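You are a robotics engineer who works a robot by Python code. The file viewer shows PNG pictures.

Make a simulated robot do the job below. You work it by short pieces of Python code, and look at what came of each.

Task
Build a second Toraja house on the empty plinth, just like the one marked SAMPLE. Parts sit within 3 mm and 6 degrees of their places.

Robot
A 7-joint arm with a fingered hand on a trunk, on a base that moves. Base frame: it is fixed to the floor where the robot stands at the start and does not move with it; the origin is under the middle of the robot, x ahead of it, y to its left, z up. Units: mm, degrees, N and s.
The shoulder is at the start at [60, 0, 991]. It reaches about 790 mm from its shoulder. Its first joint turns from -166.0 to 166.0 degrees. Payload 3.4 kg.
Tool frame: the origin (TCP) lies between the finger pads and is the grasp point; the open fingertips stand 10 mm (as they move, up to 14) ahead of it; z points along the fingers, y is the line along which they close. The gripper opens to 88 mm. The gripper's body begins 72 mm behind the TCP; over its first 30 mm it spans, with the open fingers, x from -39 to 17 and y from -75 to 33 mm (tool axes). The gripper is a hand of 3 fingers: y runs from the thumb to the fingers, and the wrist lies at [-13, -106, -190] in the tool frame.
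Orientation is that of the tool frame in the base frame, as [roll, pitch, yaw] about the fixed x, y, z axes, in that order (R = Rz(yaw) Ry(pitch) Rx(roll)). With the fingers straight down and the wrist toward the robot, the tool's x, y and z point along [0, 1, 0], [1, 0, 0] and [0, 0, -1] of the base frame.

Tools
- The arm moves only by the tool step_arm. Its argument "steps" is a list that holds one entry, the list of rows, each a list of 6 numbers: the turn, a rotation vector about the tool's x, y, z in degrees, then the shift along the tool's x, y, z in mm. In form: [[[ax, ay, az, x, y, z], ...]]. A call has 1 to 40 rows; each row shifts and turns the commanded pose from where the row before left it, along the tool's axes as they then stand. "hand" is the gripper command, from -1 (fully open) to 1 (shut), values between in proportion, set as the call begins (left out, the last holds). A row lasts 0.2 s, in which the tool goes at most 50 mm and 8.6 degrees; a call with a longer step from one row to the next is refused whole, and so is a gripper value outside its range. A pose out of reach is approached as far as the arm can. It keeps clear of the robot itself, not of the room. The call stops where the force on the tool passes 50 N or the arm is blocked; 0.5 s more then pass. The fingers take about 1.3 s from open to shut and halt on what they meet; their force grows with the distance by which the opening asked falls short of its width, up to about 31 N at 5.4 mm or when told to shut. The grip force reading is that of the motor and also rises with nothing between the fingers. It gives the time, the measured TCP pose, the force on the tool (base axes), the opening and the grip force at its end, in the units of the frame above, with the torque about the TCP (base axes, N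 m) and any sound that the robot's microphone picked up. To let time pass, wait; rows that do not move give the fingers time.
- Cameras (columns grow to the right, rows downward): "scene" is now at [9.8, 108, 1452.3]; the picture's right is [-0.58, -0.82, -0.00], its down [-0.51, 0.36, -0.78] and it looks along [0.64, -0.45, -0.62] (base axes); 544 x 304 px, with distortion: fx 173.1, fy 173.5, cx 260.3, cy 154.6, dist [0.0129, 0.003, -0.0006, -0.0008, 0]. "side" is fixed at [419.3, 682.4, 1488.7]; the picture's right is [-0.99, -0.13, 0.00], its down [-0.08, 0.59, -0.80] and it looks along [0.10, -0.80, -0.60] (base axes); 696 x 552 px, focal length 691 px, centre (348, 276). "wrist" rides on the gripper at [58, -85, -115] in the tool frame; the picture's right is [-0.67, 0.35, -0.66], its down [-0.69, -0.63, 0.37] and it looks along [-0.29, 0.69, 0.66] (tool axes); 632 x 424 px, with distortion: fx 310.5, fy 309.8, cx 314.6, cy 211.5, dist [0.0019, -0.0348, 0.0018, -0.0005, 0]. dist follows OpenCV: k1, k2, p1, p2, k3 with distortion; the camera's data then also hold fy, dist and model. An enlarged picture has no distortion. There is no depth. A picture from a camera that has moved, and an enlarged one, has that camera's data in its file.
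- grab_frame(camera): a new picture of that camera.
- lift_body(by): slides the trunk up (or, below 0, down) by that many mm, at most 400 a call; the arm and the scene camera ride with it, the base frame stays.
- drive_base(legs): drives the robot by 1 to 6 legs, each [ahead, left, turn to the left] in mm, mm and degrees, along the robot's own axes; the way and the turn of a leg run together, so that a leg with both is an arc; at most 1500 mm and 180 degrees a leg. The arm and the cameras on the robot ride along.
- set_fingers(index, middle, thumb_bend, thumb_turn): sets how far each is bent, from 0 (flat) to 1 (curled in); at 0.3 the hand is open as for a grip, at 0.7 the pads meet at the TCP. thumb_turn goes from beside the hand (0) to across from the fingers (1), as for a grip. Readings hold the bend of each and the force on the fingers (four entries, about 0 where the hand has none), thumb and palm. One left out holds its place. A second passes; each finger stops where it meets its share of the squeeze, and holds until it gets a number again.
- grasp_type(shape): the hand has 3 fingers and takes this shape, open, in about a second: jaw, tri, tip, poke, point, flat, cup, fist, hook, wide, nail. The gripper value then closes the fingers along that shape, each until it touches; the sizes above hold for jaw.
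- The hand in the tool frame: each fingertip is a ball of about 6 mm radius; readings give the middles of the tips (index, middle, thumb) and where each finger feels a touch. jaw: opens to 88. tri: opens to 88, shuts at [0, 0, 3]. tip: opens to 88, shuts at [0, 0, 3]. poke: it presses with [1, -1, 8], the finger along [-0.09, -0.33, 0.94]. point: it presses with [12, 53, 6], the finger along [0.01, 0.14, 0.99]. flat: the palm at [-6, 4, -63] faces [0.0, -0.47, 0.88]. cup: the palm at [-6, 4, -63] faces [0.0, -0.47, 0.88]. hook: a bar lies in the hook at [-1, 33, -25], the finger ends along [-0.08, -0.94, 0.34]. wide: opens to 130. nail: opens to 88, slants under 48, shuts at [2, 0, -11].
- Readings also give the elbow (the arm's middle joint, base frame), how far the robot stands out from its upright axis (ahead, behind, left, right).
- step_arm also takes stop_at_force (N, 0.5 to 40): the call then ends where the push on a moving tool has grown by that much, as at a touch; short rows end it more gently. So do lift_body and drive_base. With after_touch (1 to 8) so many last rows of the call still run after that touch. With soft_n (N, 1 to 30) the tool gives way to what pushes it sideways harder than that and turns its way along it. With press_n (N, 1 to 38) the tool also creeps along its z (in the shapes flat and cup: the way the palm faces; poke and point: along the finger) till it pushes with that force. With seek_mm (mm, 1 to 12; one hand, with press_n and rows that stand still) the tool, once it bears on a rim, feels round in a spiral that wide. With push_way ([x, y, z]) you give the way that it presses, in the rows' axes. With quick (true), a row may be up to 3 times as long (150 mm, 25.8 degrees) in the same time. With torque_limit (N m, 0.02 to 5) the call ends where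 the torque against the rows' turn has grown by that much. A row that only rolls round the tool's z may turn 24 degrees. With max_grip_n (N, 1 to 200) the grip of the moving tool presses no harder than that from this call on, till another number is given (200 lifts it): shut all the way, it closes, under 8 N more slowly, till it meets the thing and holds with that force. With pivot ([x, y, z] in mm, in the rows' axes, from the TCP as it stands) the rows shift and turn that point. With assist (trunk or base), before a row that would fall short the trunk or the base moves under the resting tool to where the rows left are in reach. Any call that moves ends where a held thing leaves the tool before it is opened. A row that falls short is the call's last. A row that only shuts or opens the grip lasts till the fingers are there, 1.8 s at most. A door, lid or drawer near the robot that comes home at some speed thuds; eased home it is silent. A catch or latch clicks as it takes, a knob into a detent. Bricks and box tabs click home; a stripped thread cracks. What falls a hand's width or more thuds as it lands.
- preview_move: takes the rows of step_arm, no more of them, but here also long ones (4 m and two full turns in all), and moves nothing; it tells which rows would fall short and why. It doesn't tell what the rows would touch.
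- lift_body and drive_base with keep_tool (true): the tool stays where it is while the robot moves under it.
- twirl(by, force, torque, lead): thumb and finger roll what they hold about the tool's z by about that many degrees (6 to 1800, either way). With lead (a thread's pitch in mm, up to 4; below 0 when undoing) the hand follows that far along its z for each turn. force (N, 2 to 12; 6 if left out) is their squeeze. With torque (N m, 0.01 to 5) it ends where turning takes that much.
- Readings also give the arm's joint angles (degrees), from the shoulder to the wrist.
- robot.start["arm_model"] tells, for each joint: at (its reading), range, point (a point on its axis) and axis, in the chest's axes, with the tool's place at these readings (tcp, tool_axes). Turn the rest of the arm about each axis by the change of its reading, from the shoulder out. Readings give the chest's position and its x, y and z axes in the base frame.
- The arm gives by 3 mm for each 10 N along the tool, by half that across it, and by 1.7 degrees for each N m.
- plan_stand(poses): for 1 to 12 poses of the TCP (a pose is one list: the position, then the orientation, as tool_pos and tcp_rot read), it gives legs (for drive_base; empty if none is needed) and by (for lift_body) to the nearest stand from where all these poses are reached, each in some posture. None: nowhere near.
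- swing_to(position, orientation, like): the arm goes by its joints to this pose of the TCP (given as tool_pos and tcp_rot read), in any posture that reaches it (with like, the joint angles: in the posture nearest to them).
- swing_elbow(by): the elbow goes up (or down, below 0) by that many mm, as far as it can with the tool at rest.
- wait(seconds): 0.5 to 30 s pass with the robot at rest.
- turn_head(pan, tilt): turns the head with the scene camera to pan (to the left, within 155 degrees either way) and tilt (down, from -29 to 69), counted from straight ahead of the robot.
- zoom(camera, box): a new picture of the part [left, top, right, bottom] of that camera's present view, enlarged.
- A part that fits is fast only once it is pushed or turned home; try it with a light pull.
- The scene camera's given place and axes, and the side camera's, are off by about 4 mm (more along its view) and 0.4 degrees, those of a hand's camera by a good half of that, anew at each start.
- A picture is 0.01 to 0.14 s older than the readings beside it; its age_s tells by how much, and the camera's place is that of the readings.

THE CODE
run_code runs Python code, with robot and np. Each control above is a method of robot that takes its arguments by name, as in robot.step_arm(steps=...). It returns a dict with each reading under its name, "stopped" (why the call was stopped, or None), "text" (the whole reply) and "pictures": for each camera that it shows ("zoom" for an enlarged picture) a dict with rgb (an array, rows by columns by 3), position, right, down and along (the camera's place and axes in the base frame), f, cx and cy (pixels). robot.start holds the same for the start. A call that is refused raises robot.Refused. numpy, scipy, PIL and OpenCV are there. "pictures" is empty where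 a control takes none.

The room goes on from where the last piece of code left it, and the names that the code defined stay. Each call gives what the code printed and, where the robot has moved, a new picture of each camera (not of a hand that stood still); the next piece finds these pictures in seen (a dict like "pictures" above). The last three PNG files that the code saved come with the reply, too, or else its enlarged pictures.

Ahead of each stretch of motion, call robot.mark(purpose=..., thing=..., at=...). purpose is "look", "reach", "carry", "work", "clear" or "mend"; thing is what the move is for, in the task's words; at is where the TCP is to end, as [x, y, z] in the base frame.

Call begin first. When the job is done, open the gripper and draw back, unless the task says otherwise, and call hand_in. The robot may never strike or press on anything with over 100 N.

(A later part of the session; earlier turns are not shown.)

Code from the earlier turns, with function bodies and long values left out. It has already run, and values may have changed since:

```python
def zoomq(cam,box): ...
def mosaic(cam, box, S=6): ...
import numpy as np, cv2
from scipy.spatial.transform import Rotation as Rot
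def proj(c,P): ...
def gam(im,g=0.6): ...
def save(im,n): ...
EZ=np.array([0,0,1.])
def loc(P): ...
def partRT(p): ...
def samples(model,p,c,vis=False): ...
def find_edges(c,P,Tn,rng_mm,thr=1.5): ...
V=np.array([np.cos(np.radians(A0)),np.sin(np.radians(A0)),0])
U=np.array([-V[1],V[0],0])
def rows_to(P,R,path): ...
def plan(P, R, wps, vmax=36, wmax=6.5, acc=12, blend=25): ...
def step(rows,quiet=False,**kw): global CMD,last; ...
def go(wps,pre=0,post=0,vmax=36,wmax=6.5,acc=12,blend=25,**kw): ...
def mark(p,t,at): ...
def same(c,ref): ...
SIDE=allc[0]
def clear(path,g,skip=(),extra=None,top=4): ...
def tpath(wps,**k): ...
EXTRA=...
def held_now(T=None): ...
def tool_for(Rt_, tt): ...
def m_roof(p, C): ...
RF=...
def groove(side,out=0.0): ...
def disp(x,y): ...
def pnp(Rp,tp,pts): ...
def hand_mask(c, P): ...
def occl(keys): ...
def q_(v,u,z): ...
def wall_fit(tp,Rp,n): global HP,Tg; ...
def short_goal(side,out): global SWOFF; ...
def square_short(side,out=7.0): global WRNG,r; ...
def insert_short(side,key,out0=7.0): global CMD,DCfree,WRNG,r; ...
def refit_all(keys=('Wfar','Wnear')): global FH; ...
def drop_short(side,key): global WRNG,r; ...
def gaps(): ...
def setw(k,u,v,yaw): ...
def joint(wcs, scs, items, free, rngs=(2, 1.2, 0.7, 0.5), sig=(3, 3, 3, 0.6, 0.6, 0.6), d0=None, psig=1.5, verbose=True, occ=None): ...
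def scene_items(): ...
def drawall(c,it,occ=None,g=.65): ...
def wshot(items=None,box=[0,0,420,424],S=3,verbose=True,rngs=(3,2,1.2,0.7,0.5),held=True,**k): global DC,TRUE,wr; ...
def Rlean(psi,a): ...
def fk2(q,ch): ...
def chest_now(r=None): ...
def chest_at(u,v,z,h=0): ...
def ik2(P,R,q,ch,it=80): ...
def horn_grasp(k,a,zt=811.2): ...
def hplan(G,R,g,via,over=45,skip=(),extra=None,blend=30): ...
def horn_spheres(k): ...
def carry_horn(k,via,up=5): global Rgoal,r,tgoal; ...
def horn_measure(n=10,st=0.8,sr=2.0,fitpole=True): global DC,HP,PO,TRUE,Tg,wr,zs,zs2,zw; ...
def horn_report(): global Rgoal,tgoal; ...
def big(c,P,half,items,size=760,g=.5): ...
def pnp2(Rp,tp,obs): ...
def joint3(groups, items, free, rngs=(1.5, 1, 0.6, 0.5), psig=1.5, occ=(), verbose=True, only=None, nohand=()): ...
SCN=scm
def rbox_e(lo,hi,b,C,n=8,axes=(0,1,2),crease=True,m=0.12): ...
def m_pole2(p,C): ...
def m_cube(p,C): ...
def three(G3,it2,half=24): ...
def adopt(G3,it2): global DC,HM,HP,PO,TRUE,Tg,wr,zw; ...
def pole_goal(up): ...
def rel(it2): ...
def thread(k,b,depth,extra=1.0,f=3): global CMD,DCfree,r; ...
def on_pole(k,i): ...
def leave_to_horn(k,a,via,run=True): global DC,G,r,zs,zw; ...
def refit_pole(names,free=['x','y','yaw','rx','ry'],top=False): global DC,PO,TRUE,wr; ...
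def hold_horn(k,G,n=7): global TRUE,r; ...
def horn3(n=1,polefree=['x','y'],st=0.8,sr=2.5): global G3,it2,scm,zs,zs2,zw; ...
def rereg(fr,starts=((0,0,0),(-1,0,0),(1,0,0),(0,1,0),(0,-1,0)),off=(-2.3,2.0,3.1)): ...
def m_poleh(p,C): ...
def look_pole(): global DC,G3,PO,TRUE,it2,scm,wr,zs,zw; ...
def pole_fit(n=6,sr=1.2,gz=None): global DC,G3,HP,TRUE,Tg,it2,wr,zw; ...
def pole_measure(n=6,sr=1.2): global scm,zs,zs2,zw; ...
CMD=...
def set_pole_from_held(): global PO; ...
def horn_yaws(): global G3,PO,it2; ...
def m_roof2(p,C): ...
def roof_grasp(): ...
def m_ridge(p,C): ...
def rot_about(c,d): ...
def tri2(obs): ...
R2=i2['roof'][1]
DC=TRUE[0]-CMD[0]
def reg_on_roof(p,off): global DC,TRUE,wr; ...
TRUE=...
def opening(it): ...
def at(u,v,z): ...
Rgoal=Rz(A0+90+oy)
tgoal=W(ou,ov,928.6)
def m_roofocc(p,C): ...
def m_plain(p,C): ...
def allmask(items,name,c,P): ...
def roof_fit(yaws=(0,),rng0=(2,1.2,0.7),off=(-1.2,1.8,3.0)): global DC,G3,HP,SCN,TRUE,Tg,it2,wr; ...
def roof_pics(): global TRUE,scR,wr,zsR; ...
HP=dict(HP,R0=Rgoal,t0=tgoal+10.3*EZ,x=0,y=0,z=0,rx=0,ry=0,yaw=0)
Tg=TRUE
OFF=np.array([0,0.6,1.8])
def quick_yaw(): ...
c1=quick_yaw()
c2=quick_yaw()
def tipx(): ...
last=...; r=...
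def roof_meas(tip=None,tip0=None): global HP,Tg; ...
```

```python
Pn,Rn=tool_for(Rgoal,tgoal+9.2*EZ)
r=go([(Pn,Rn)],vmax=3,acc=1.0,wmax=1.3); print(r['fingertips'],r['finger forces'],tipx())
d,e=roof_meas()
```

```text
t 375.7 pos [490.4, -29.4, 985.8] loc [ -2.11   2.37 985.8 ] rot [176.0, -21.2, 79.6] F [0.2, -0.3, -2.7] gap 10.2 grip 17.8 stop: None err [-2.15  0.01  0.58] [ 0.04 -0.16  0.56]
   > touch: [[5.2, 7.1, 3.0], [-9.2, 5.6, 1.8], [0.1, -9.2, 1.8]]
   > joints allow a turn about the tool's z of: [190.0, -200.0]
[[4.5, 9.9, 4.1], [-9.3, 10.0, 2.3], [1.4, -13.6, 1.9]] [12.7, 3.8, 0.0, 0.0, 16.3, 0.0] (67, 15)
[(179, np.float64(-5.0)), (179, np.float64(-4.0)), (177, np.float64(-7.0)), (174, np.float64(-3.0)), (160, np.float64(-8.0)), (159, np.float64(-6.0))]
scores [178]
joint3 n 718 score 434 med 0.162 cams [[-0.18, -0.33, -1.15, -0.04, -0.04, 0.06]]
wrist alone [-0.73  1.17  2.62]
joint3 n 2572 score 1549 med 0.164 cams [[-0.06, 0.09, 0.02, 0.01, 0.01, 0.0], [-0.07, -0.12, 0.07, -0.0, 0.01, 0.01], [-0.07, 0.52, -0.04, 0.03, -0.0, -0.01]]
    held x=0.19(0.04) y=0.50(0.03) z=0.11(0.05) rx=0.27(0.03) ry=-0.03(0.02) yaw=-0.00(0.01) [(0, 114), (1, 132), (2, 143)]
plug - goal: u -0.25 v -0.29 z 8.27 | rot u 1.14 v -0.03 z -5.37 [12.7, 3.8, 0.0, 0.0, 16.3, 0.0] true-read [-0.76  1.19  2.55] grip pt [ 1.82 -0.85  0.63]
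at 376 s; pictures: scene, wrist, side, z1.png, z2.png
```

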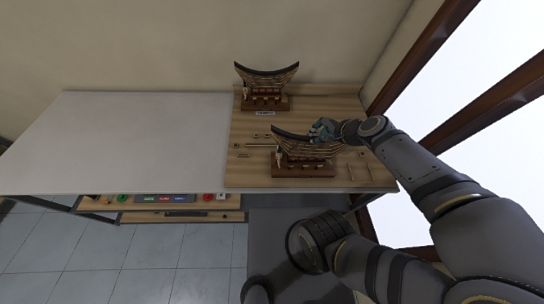

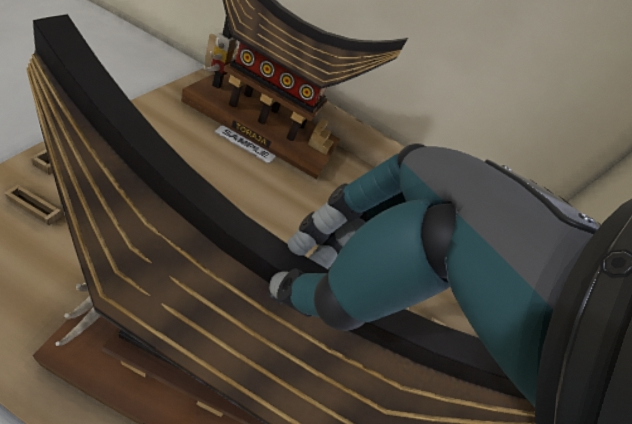

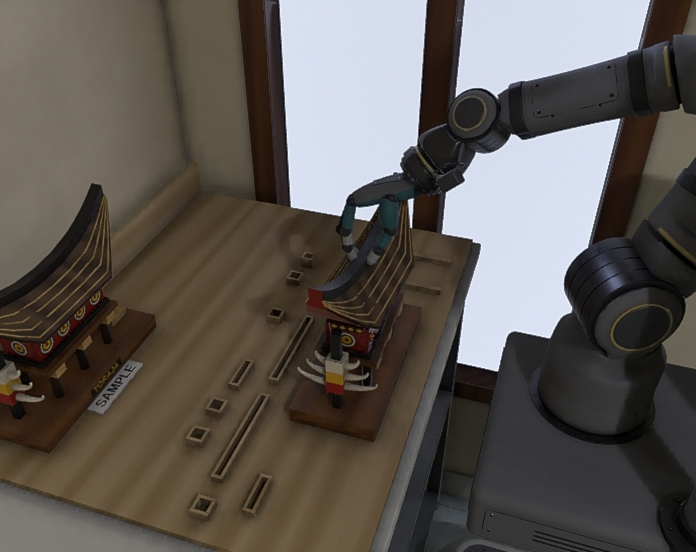

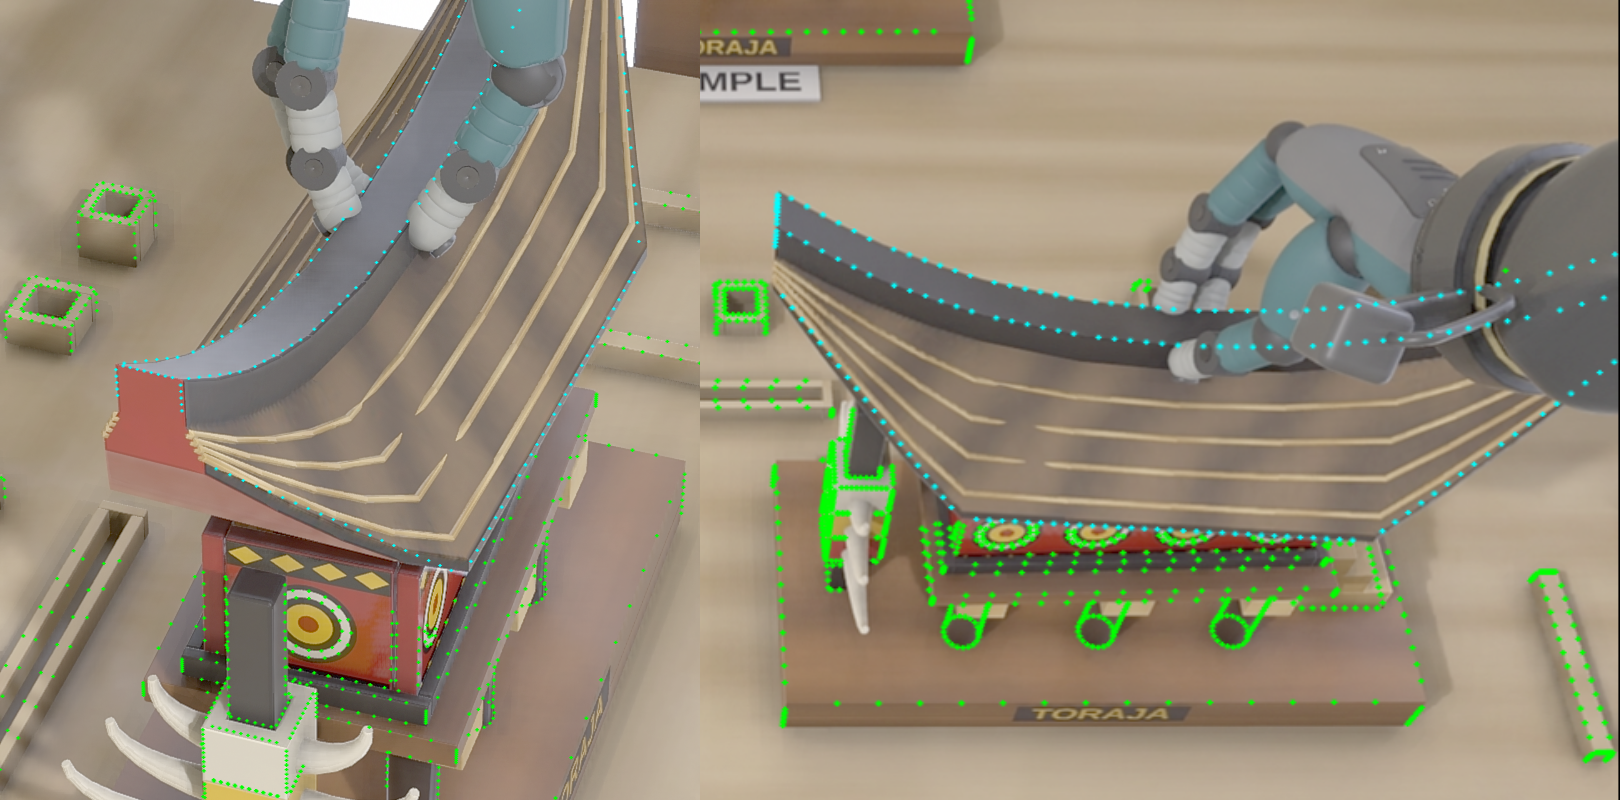

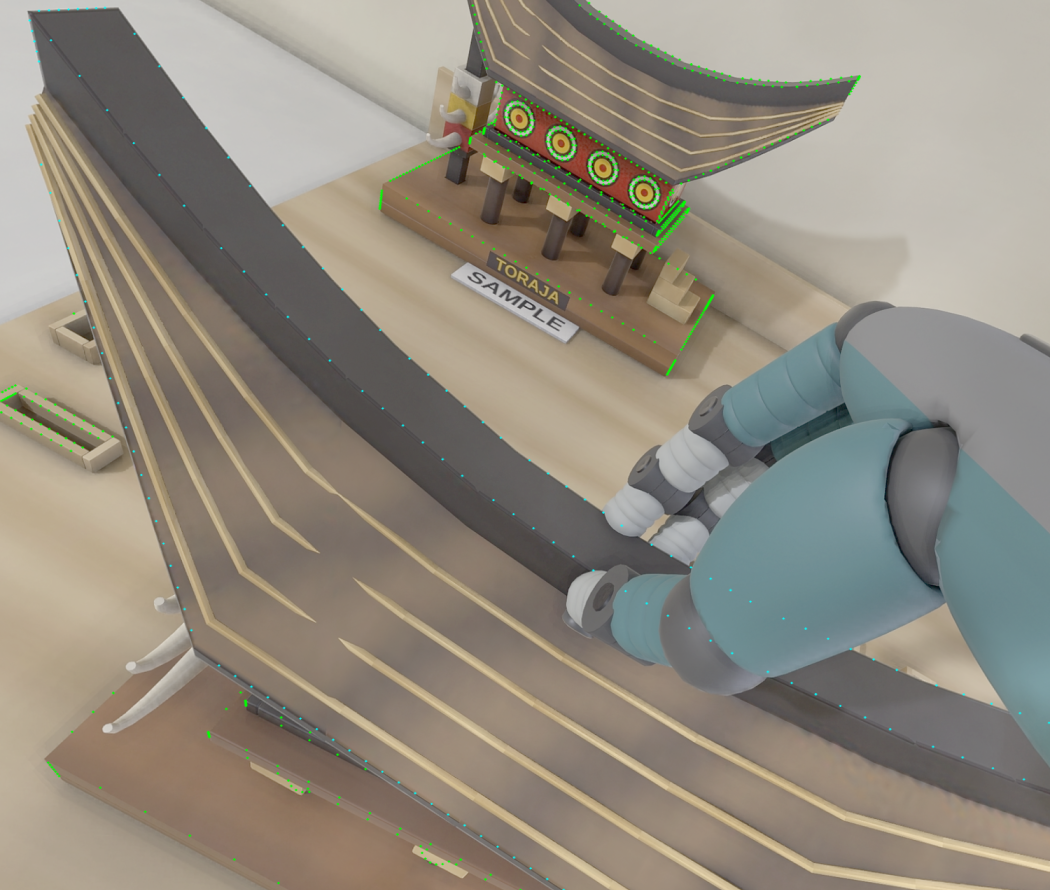

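```python
def roof_pose(du,dv,z,pitch,roll,yaw):
    # pitch>0: +u end down; roll<0: near side down; place of the plug's bottom centre relative to the seat
    Rg=Rot.from_rotvec(np.radians(yaw)*EZ).as_matrix()@Rot.from_rotvec(np.radians(roll)*U).as_matrix()@Rot.from_rotvec(-np.radians(pitch)*V).as_matrix()@Rgoal
    return Rg,tgoal+du*U+dv*V+(z-7)*EZ+7*Rg[:,2]
def corners(Rp=None,tp=None):
    if Rp is None: Rp,tp=partRT(HP)
    out={}
    for sx in(1,-1):
        for sy in(1,-1):
            q=Rgoal.T@(tp+Rp@np.array([sx*60.5,sy*21.6,-7])-tgoal); out[('+u' if q[0]>0 else '-u')+('near' if q[1]>0 else 'far')]=q.round(1).tolist()
    print(out)
print(Rgoal[:,0]@U,Rgoal[:,1]@V); corners()
keys=[(-1.5,0,9.3,1.6,-0.6,-5.0),(-3,0,9.4,3,-2,-4.2),(-3,0,8.9,3,-2,-1.5),(-3,0,8.2,3,-2,0.8),(-3,0,7.4,3,-1.6,0.8)]
for k in keys: corners(*roof_pose(*k))
ks=np.array([(-0.25,-0.29,8.27,0.03,1.14,-5.37)]+keys); tt=np.array([0,2,4,7,10,12.]); path=[tool_for(*roof_pose(*[np.interp(s,tt,ks[:,j]) for j in range(6)])) for s in range(1,13)]
mark('carry','roof',tool_for(Rgoal,tgoal)[0]); r=step(rows_to(*CMD,path),stop_at_force=5); print(r['fingertips'],r['finger forces'],tipx())
if r['stopped']: print('STOPPED')
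d,e=roof_meas(); corners()
```

```text
0.9996651131737341 -0.999665113173734
{'+unear': [62.0, 16.1, 1.6], '+ufar': [58.0, -26.9, 0.8], '-unear': [-58.5, 27.5, 1.8], '-ufar': [-62.5, -15.5, 0.9]}
{'+unear': [60.6, 16.3, 0.4], '+ufar': [56.9, -26.8, 0.8], '-unear': [-59.9, 26.8, 3.8], '-ufar': [-63.6, -16.2, 4.2]}
{'+unear': [58.8, 17.1, -1.5], '+ufar': [55.7, -26.0, -0.1], '-unear': [-61.7, 26.1, 4.9], '-ufar': [-64.8, -16.9, 6.3]}
{'+unear': [58.0, 20.0, -2.0], '+ufar': [56.8, -23.2, -0.6], '-unear': [-62.8, 23.3, 4.4], '-ufar': [-64.0, -19.8, 5.8]}
{'+unear': [57.1, 22.4, -2.7], '+ufar': [57.7, -20.8, -1.3], '-unear': [-63.7, 20.9, 3.7], '-ufar': [-63.1, -22.2, 5.1]}
{'+unear': [57.1, 22.4, -3.4], '+ufar': [57.7, -20.8, -2.2], '-unear': [-63.7, 20.9, 3.0], '-ufar': [-63.1, -22.3, 4.2]}
t 378.6 pos [489.7, -28.3, 983.9] loc [ -1.17   1.46 983.9 ] rot [173.3, -18.0, 86.5] F [-0.5, 0.3, -2.7] gap 10.1 grip 18.8 stop: None err [-0.63  0.24 -0.5 ] [ 0.04 -0.29  0.41]
   > touch: [[4.7, 6.8, 3.6], [-9.7, 7.8, 3.1], [-0.3, -9.0, 1.2]]
   > joints allow a turn about the tool's z of: [190.0, -200.0]
[[4.5, 9.9, 4.1], [-9.2, 11.0, 3.4], [0.2, -13.0, 1.5]] [12.4, 4.6, 0.0, 0.0, 17.2, 0.0] (50, 14)
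[(165, np.float64(5.0)), (163, np.float64(2.0)), (163, np.float64(4.0)), (163, np.float64(3.0)), (159, np.float64(1.0)), (75, np.float64(6.0))]
scores [164]
joint3 n 652 score 398 med 0.153 cams [[0.73, -0.18, -1.96, -0.09, -0.19, 0.13]]
wrist alone [-1.58  0.73  3.18]
joint3 n 2336 score 1370 med 0.166 cams [[-0.79, 0.57, 0.38, 0.08, 0.09, 0.01], [-0.16, -0.18, 0.12, -0.01, 0.01, 0.01], [-0.76, 0.26, 0.39, 0.02, 0.06, -0.01]]
    held x=-3.90(0.05) y=-0.01(0.02) z=-0.88(0.06) rx=0.29(0.03) ry=0.73(0.02) yaw=-0.13(0.01) [(0, 95), (1, 139), (2, 126)]
plug - goal: u -3.23 v 0.41 z 7.34 | rot u -2.24 v -2.21 z 3.94 [12.4, 4.6, 0.0, 0.0, 17.2, 0.0] true-read [-1.6   0.98  2.43] grip pt [ 1.12 -1.78 -0.93]
{'+unear': [55.6, 25.3, -2.9], '+ufar': [58.6, -17.8, -1.3], '-unear': [-65.1, 17.1, 2.0], '-ufar': [-62.1, -26.0, 3.6]}
at 379 s; pictures: scene, wrist, side, z1.png, z2.png
```

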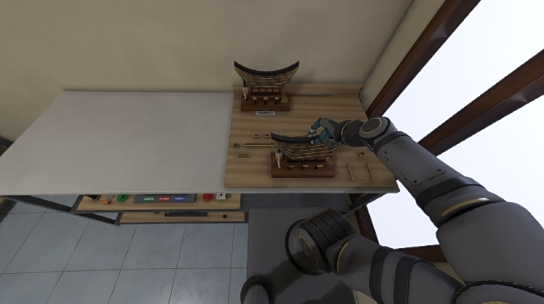

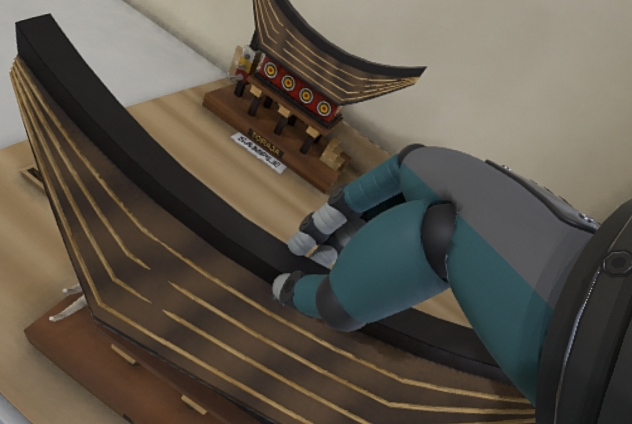

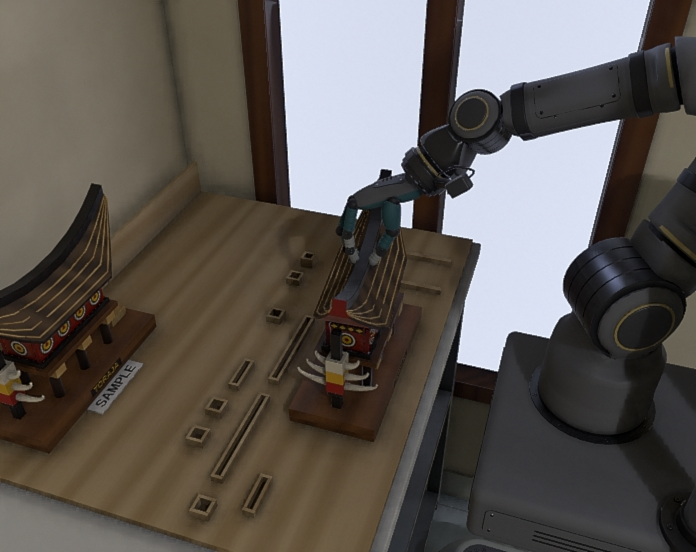

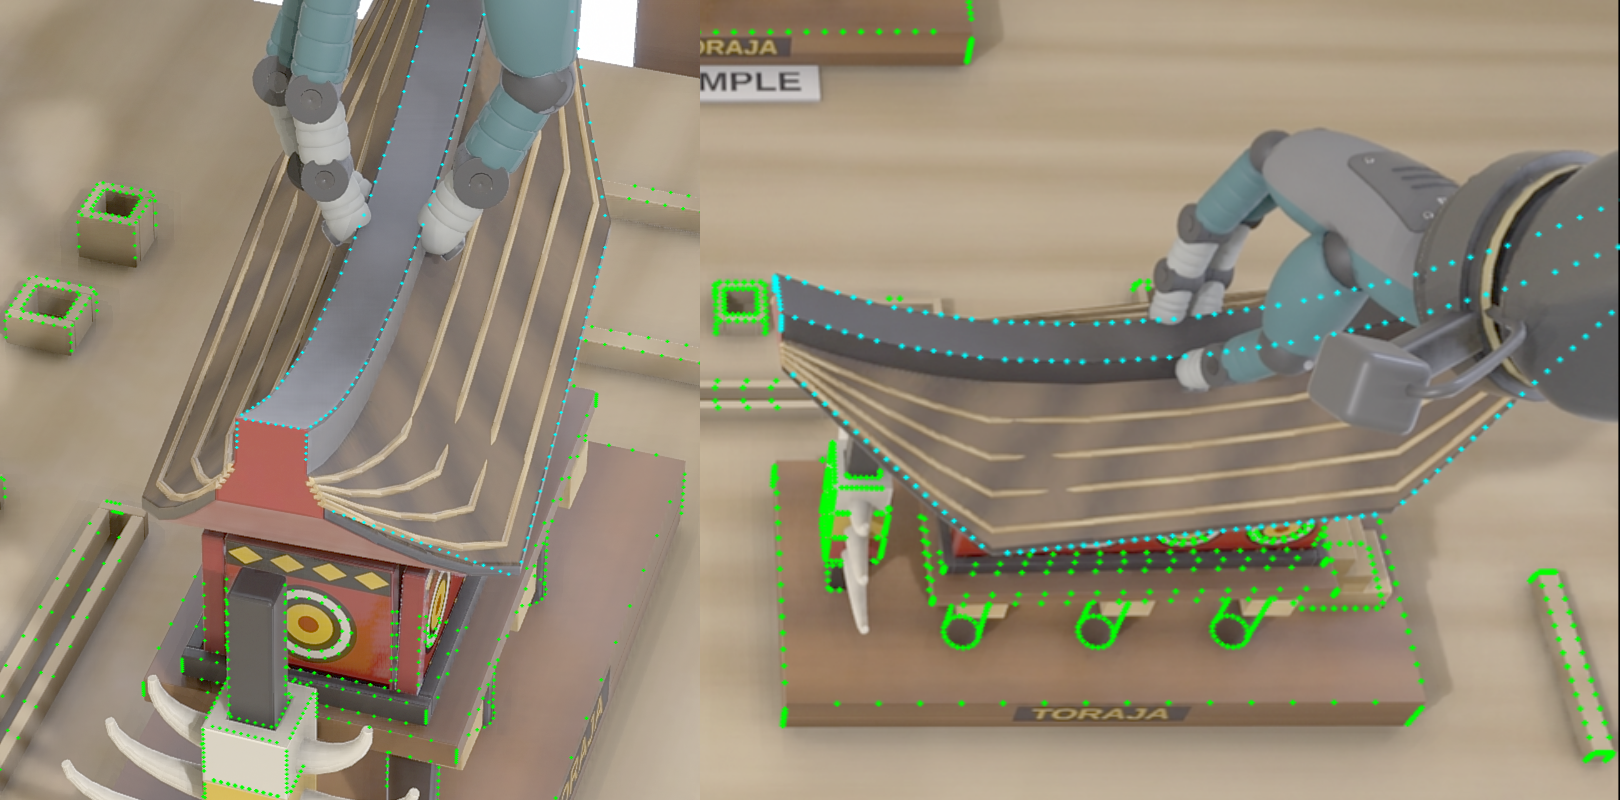

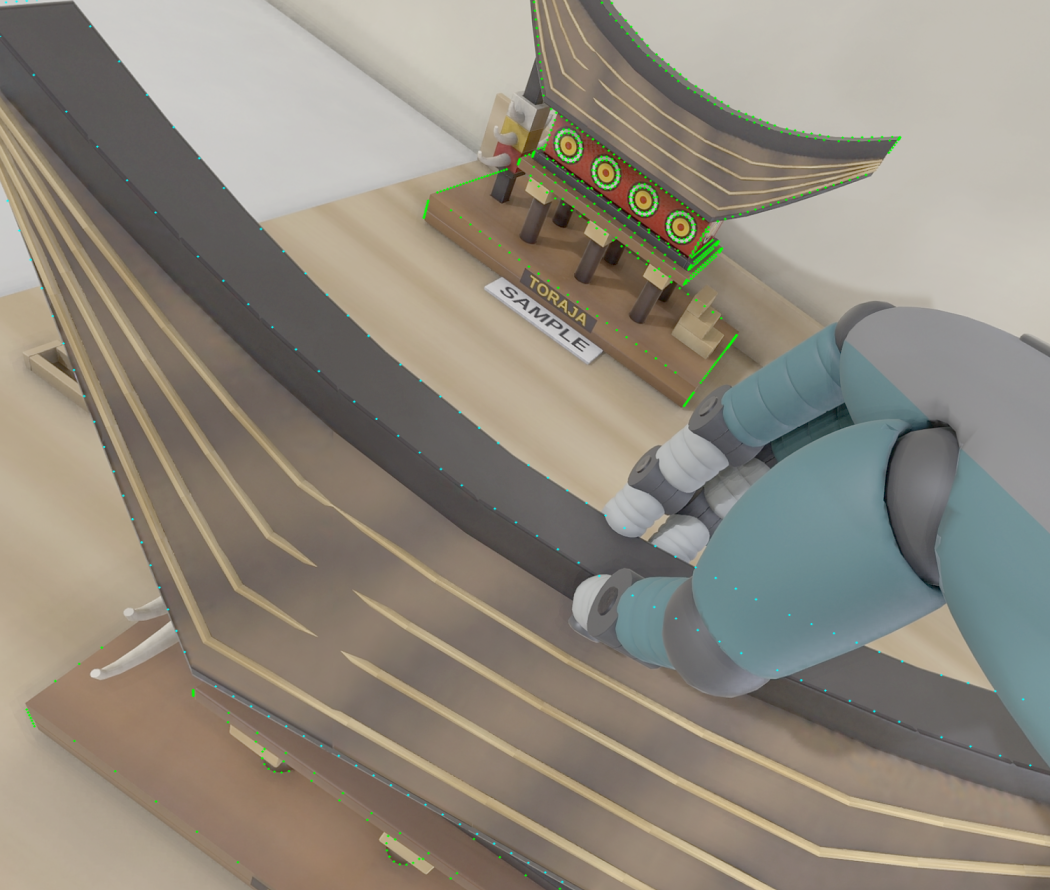

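```python
ks=np.array([(-3.23,0.41,7.34,2.21,-2.24,3.94),(-1.8,0.1,6.2,2.5,-1.2,1.3),(0,0,4.6,2.3,-0.3,0),(0,0,2.6,1.4,0,0),(0,0,0.4,0.1,0,0),(0,0,-1.3,0,0,0)]); tt=np.array([0,3,6,8,10,12.])
path=[tool_for(*roof_pose(*[np.interp(s,tt,ks[:,j]) for j in range(6)])) for s in range(1,13)]
DCfree=DC.copy(); e0=np.array(last['tool_pos'])-CMD[0]
r=step(rows_to(*CMD,path),stop_at_force=5); print(r['fingertips'],r['finger forces'],tipx())
if r['stopped']:
    import re; k=int(re.search(r'row (\d+)',r['stopped']).group(1)); CMD=(np.array(r['tool_pos'])-e0,path[min(k,len(path))-1][1])
d,e=roof_meas(); corners()
```

```text
t 381.5 pos [491.2, -27.7, 976.0] loc [ -0.29   2.82 976.  ] rot [175.4, -20.6, 81.8] F [0.4, 0.9, -1.0] gap 10.4 grip 18.3 stop: None err [-1.14  0.26  0.24] [ 0.21 -0.37  0.33]
   > touch: [[5.6, 6.8, 2.6], [-8.5, 6.2, 3.3], [0.5, -8.9, 2.6]]
   > joints allow a turn about the tool's z of: [190.0, -200.0]
[[5.4, 10.7, 3.3], [-8.7, 10.1, 3.4], [1.1, -13.2, 2.4]] [12.3, 3.7, 0.0, 0.0, 15.9, 0.0] (53, 13)
[(165, np.float64(0.0)), (163, np.float64(-1.0)), (161, np.float64(-2.0)), (148, np.float64(1.0)), (72, np.float64(4.0)), (64, np.float64(5.0))]
scores [166]
joint3 n 649 score 387 med 0.161 cams [[-0.25, 0.66, -1.33, -0.02, -0.02, 0.06]]
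wrist alone [-1.51  0.83  2.11]
joint3 n 2323 score 1381 med 0.159 cams [[1.41, 0.26, 0.45, 0.05, -0.13, -0.09], [-0.09, -0.17, 0.1, -0.01, 0.01, 0.01], [0.74, -0.23, -0.55, -0.02, -0.06, 0.01]]
    held x=0.25(0.05) y=-0.01(0.02) z=-0.28(0.05) rx=0.21(0.03) ry=-0.17(0.02) yaw=0.00(0.01) [(0, 99), (1, 146), (2, 138)]
plug - goal: u 0.67 v 0.80 z -1.63 | rot u -0.01 v 0.43 z -0.68 [12.3, 3.7, 0.0, 0.0, 15.9, 0.0] true-read [-1.09 -0.29  2.15] grip pt [ 2.18 -1.25  0.36]
{'+unear': [61.4, 20.1, -8.2], '+ufar': [60.9, -23.1, -8.2], '-unear': [-59.6, 21.5, -9.1], '-ufar': [-60.1, -21.7, -9.1]}
at 382 s; pictures: scene, wrist, side, z1.png, z2.png
```

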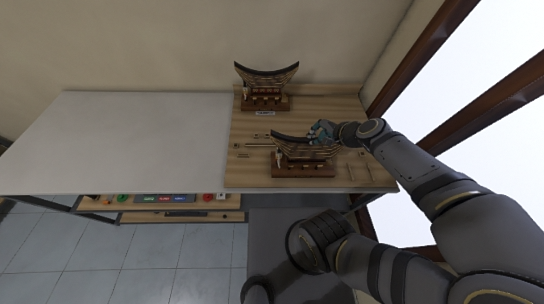

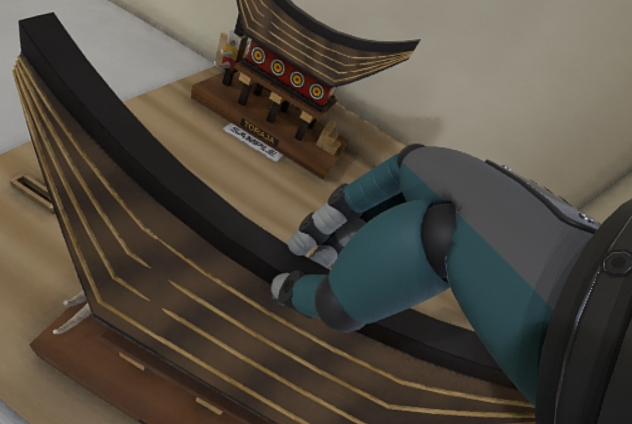

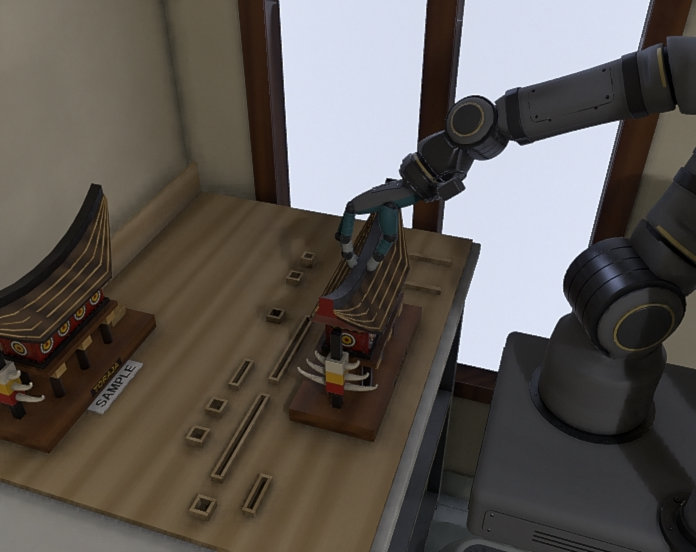

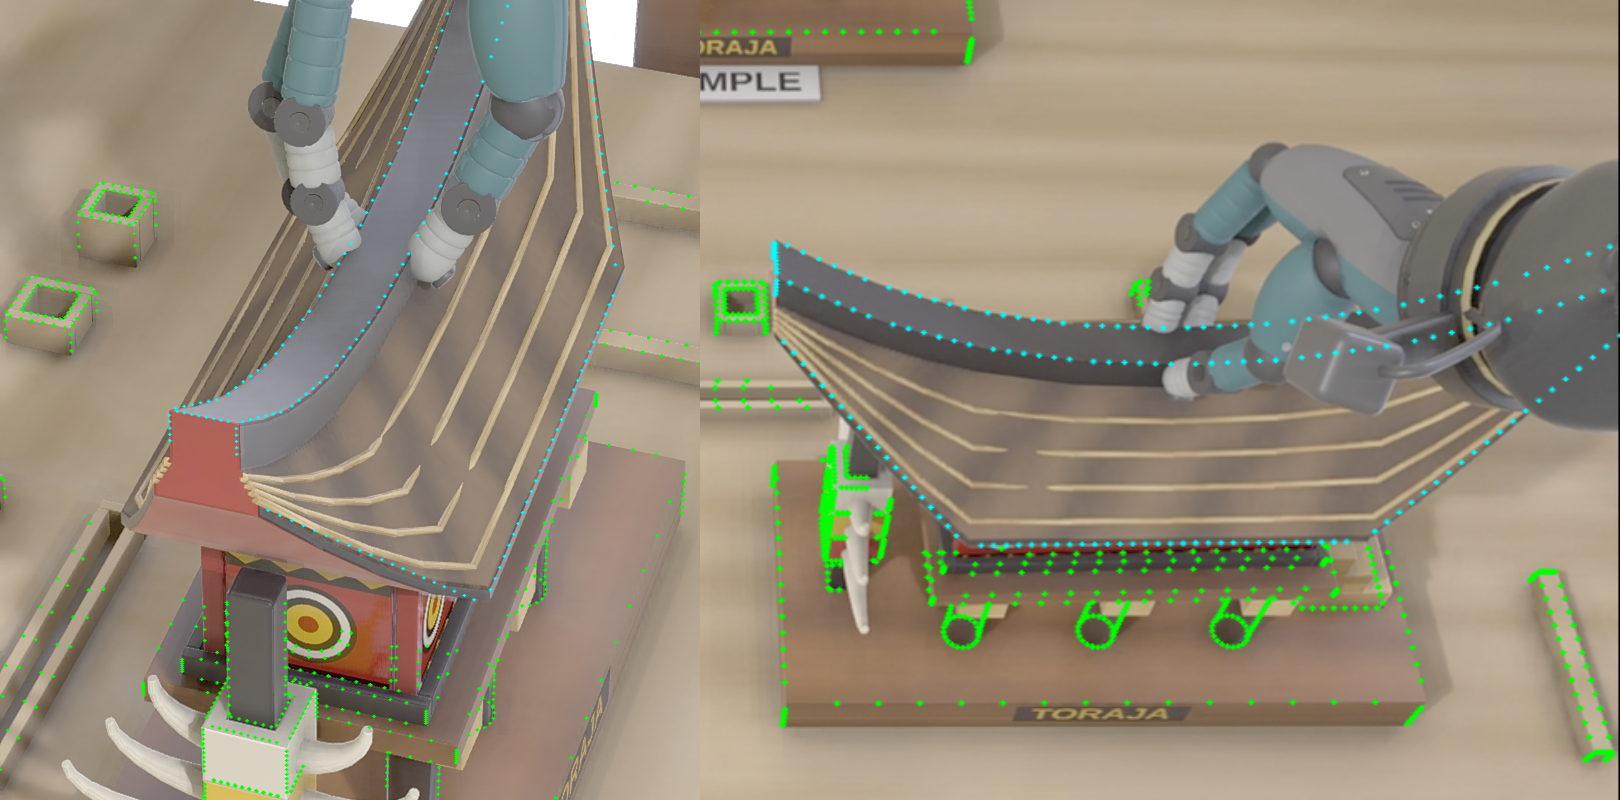

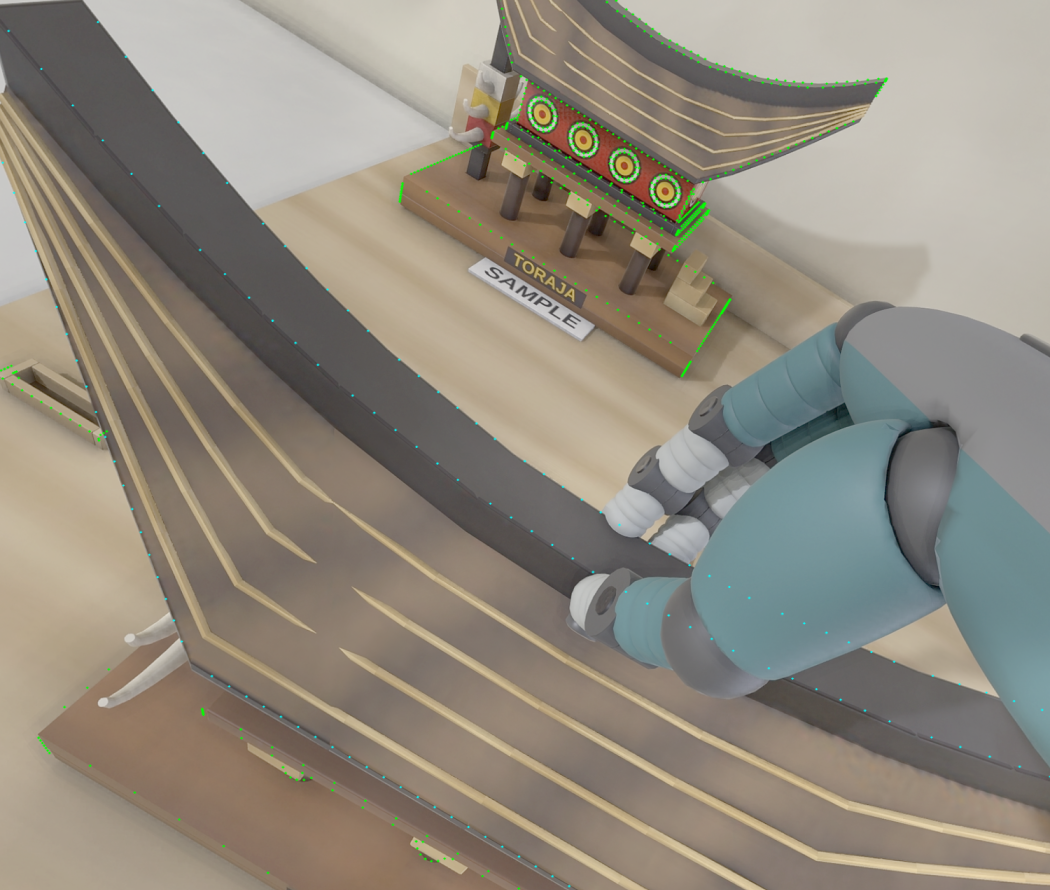

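```python
P,R=CMD; sh=-0.9*U-0.5*V; e0=np.array(last['tool_pos'])-P; z0=last['tool_pos'][2]
path=[(P+sh-0.0*EZ,R),(P+sh-0.7*EZ,R),(P+sh-1.4*EZ,R),(P+sh-2.1*EZ,R),(P+sh-2.8*EZ,R)]
mark('work','roof',path[-1][0]); r=step(rows_to(P,R,path),stop_at_force=3.5); print(r['fingertips'],r['finger forces'],z0-r['tool_pos'][2])
if r['stopped']: CMD=(np.array(r['tool_pos'])-e0,R)
d,e=roof_meas(); corners(); print(loc(partRT(HP)[1]))
```

```text
t 383.2 pos [491.0, -27.9, 976.0] loc [ -0.52   2.66 976.  ] rot [175.6, -20.4, 81.7] F [0.3, -0.3, -0.7] gap 10.0 grip 17.6 stop: stopped in row 5: the force on the tool changed by as much as was asked; the commanded pose now lies on the row's line, as far along as the tool got err [-0.68  0.85  3.04] [ 0.04 -0.16  0.3 ]
   > touch: [[4.5, 7.6, 3.1], [-9.1, 5.8, 3.4], [0.9, -8.9, 2.3]]
   > joints allow a turn about the tool's z of: [190.0, -200.0]
   > stopped in row 5: the force on the tool changed by as much as was asked; the commanded pose now lies on the row's line, as far along as the tool got
[[5.4, 10.7, 3.3], [-8.7, 10.1, 3.4], [1.1, -13.2, 2.4]] [12.1, 3.5, 0.1, 0.1, 15.7, 0.1] 0.0
[(165, np.float64(0.0)), (165, np.float64(1.0)), (165, np.float64(-1.0)), (165, np.float64(2.0)), (163, np.float64(-2.0)), (73, np.float64(6.0))]
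scores [165]
joint3 n 649 score 391 med 0.156 cams [[1.58, 0.43, -1.53, 0.09, -0.24, 0.11]]
wrist alone [-1.08 -0.03  3.06]
joint3 n 2326 score 1375 med 0.160 cams [[-0.4, 0.7, 0.31, 0.09, 0.04, 0.02], [-0.11, -0.2, 0.11, -0.01, 0.01, 0.01], [-0.26, -0.21, 0.14, -0.02, 0.02, 0.0]]
    held x=0.51(0.05) y=0.06(0.02) z=0.17(0.05) rx=0.06(0.03) ry=-0.13(0.02) yaw=0.03(0.01) [(0, 100), (1, 138), (2, 135)]
plug - goal: u 0.44 v 0.36 z -1.45 | rot u 0.02 v 0.41 z -0.75 [12.1, 3.5, 0.1, 0.1, 15.7, 0.1] true-read [-1.19 -0.01  2.41] grip pt [ 1.94 -1.36  0.36]
{'+unear': [61.2, 20.4, -8.0], '+ufar': [60.6, -22.8, -8.0], '-unear': [-59.8, 22.0, -8.9], '-ufar': [-60.3, -21.2, -8.9]}
[  1.51   0.05 927.15]
at 383 s; pictures: scene, wrist, side, z1.png, z2.png
```

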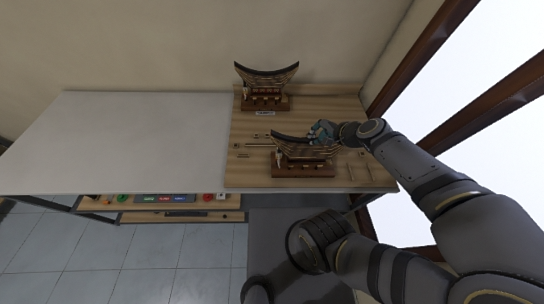

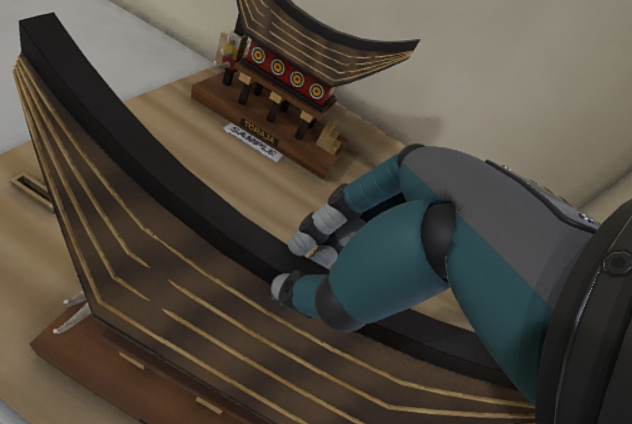

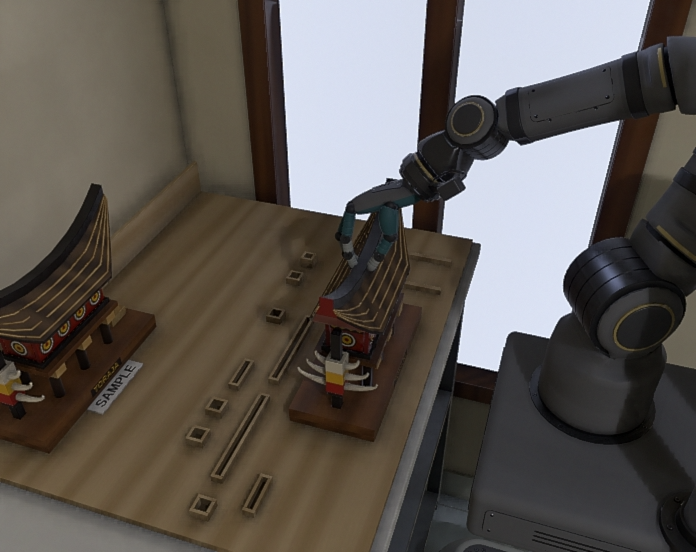

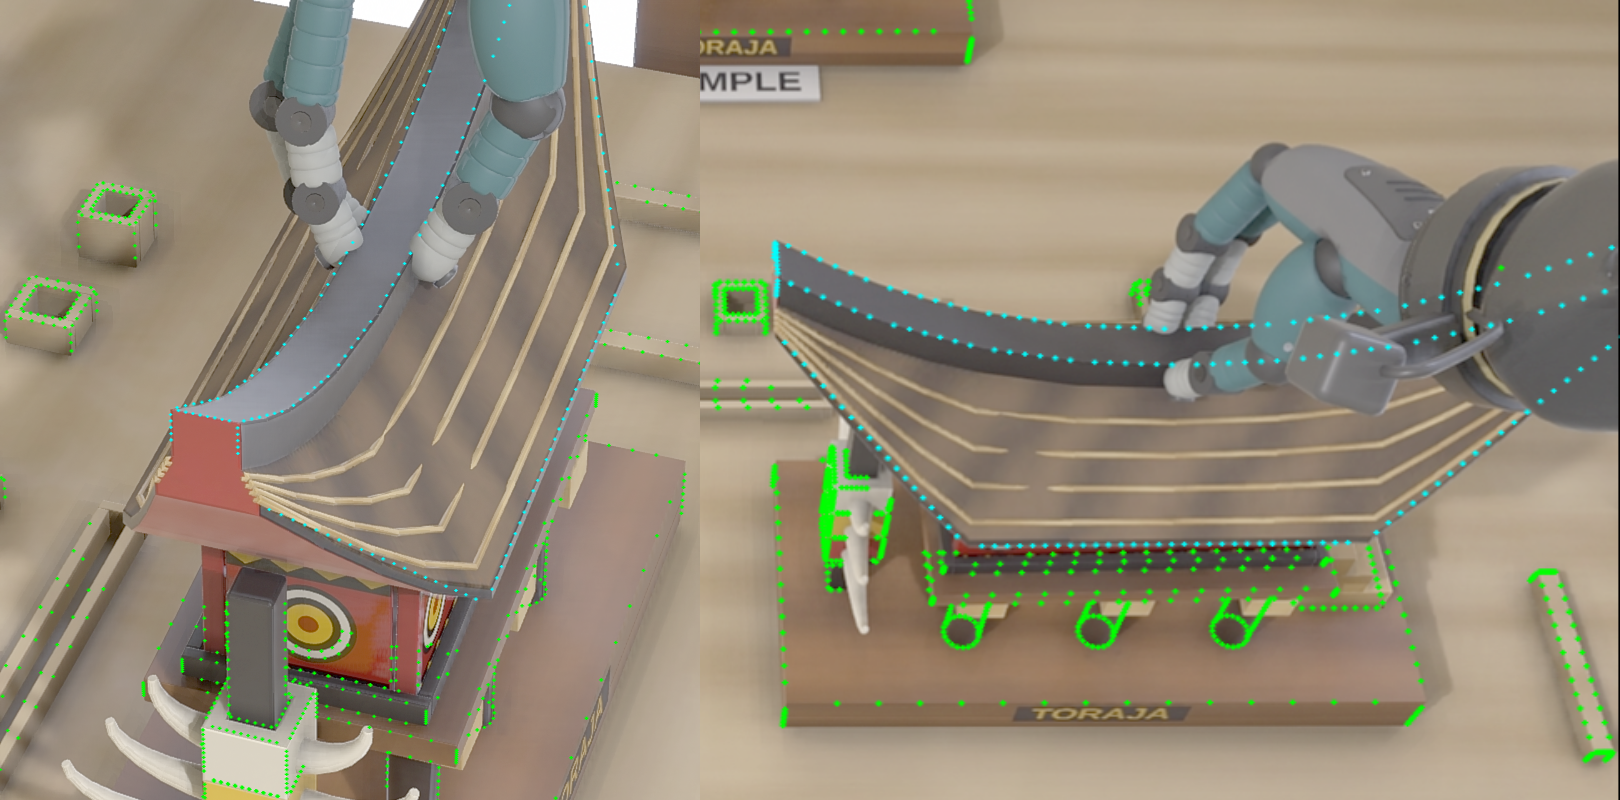

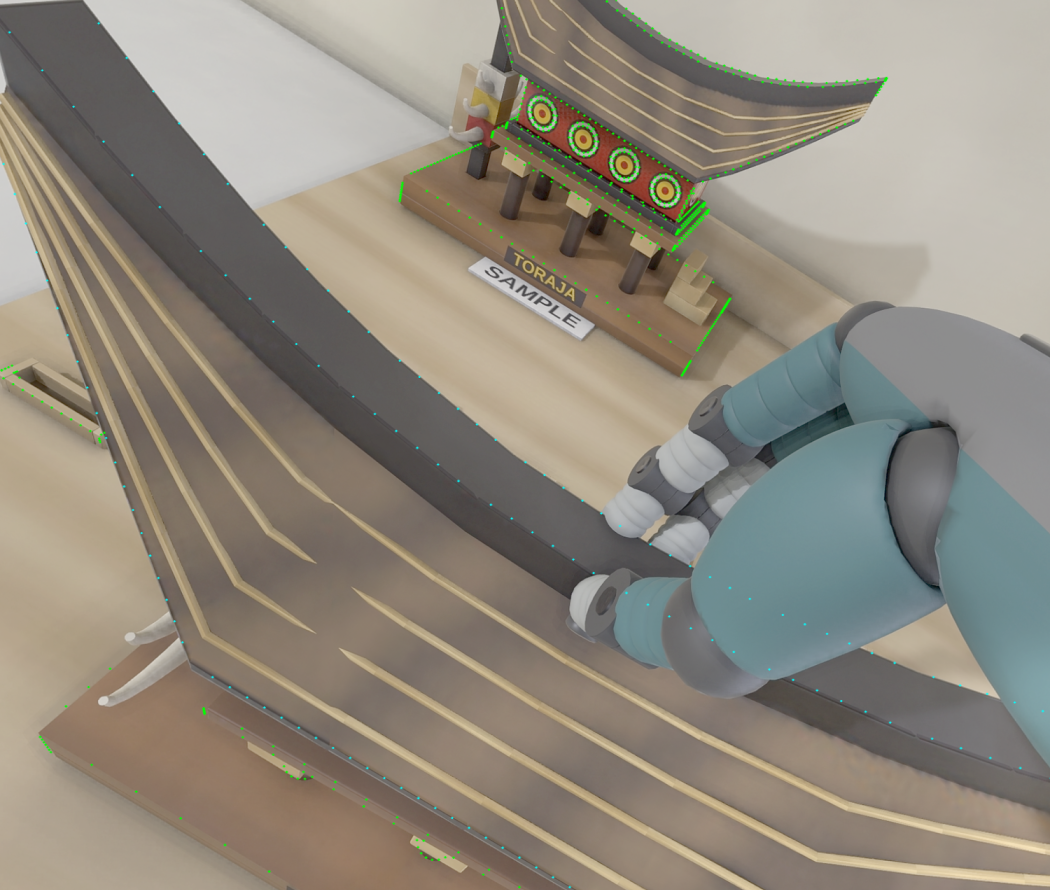

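```python
Rp,tp=partRT(HP); ROOF=dict(R2,x=tp[0],y=tp[1],z=tp[2],rx=0,ry=0,yaw=np.degrees(np.arctan2(Rp[1,0],Rp[0,0])))
EXTRA['roof']=(m_roof,dict(RF,x=tp[0],y=tp[1],z=tp[2],yaw=ROOF['yaw'],solid=True))
P,R=CMD; wps=[(P-R[:,2]*45,R),(P+150*EZ-90*U-10*V,R)]
c=clear(tpath(wps),80); rows=[[0.]*6]+rows_to(*CMD,plan(*CMD,wps,acc=9)); pv=robot.preview_move(steps=[rows])['text'].split('\n')[0]; print(len(rows),pv)
if 'every row' in pv and c>2:
    mark('clear','roof',wps[-1][0]); r=step(rows,hand=-1.0); print(r['joint angles'],loc(np.array(r['elbow'])))
    TRUE=(CMD[0]+DC,CMD[1])
    zsR=same(mosaic('side',[280,170,430,445],5),SIDE); scR=same(mosaic('scene',[225,55,360,185],6),SCN)
    save(gam(zsR['rgb'],.55),'z1'); save(cv2.resize(gam(scR['rgb'],.55),None,fx=1.4,fy=1.4,interpolation=cv2.INTER_CUBIC),'z2')
```

```text
clear: roof 24.5 (0/23 s44), Wnear 47.9 (0/23 s44), Wfar 51.1 (0/23 s29), Wright 71.7 (0/23 s29)
10 every row is in reach
t 390.5 pos [465.2, -114.4, 1125.7] loc [ -90.4    -5.77 1125.7 ] rot [175.6, -20.6, 81.8] F [0.4, -0.2, -0.2] gap 80.8 grip 0.1 stop: None err [ 0.42  0.08 -0.06] [ 0.24 -0.19  0.4 ]
   > joints allow a turn about the tool's z of: [130.0, -110.0]
[-21.5, -31.4, -47.7, 110.6, 13.5, 62.4, -26.3] [ -41.94 -401.42 1251.  ]
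at 396 s; pictures: scene, wrist, side, z1.png, z2.png
```

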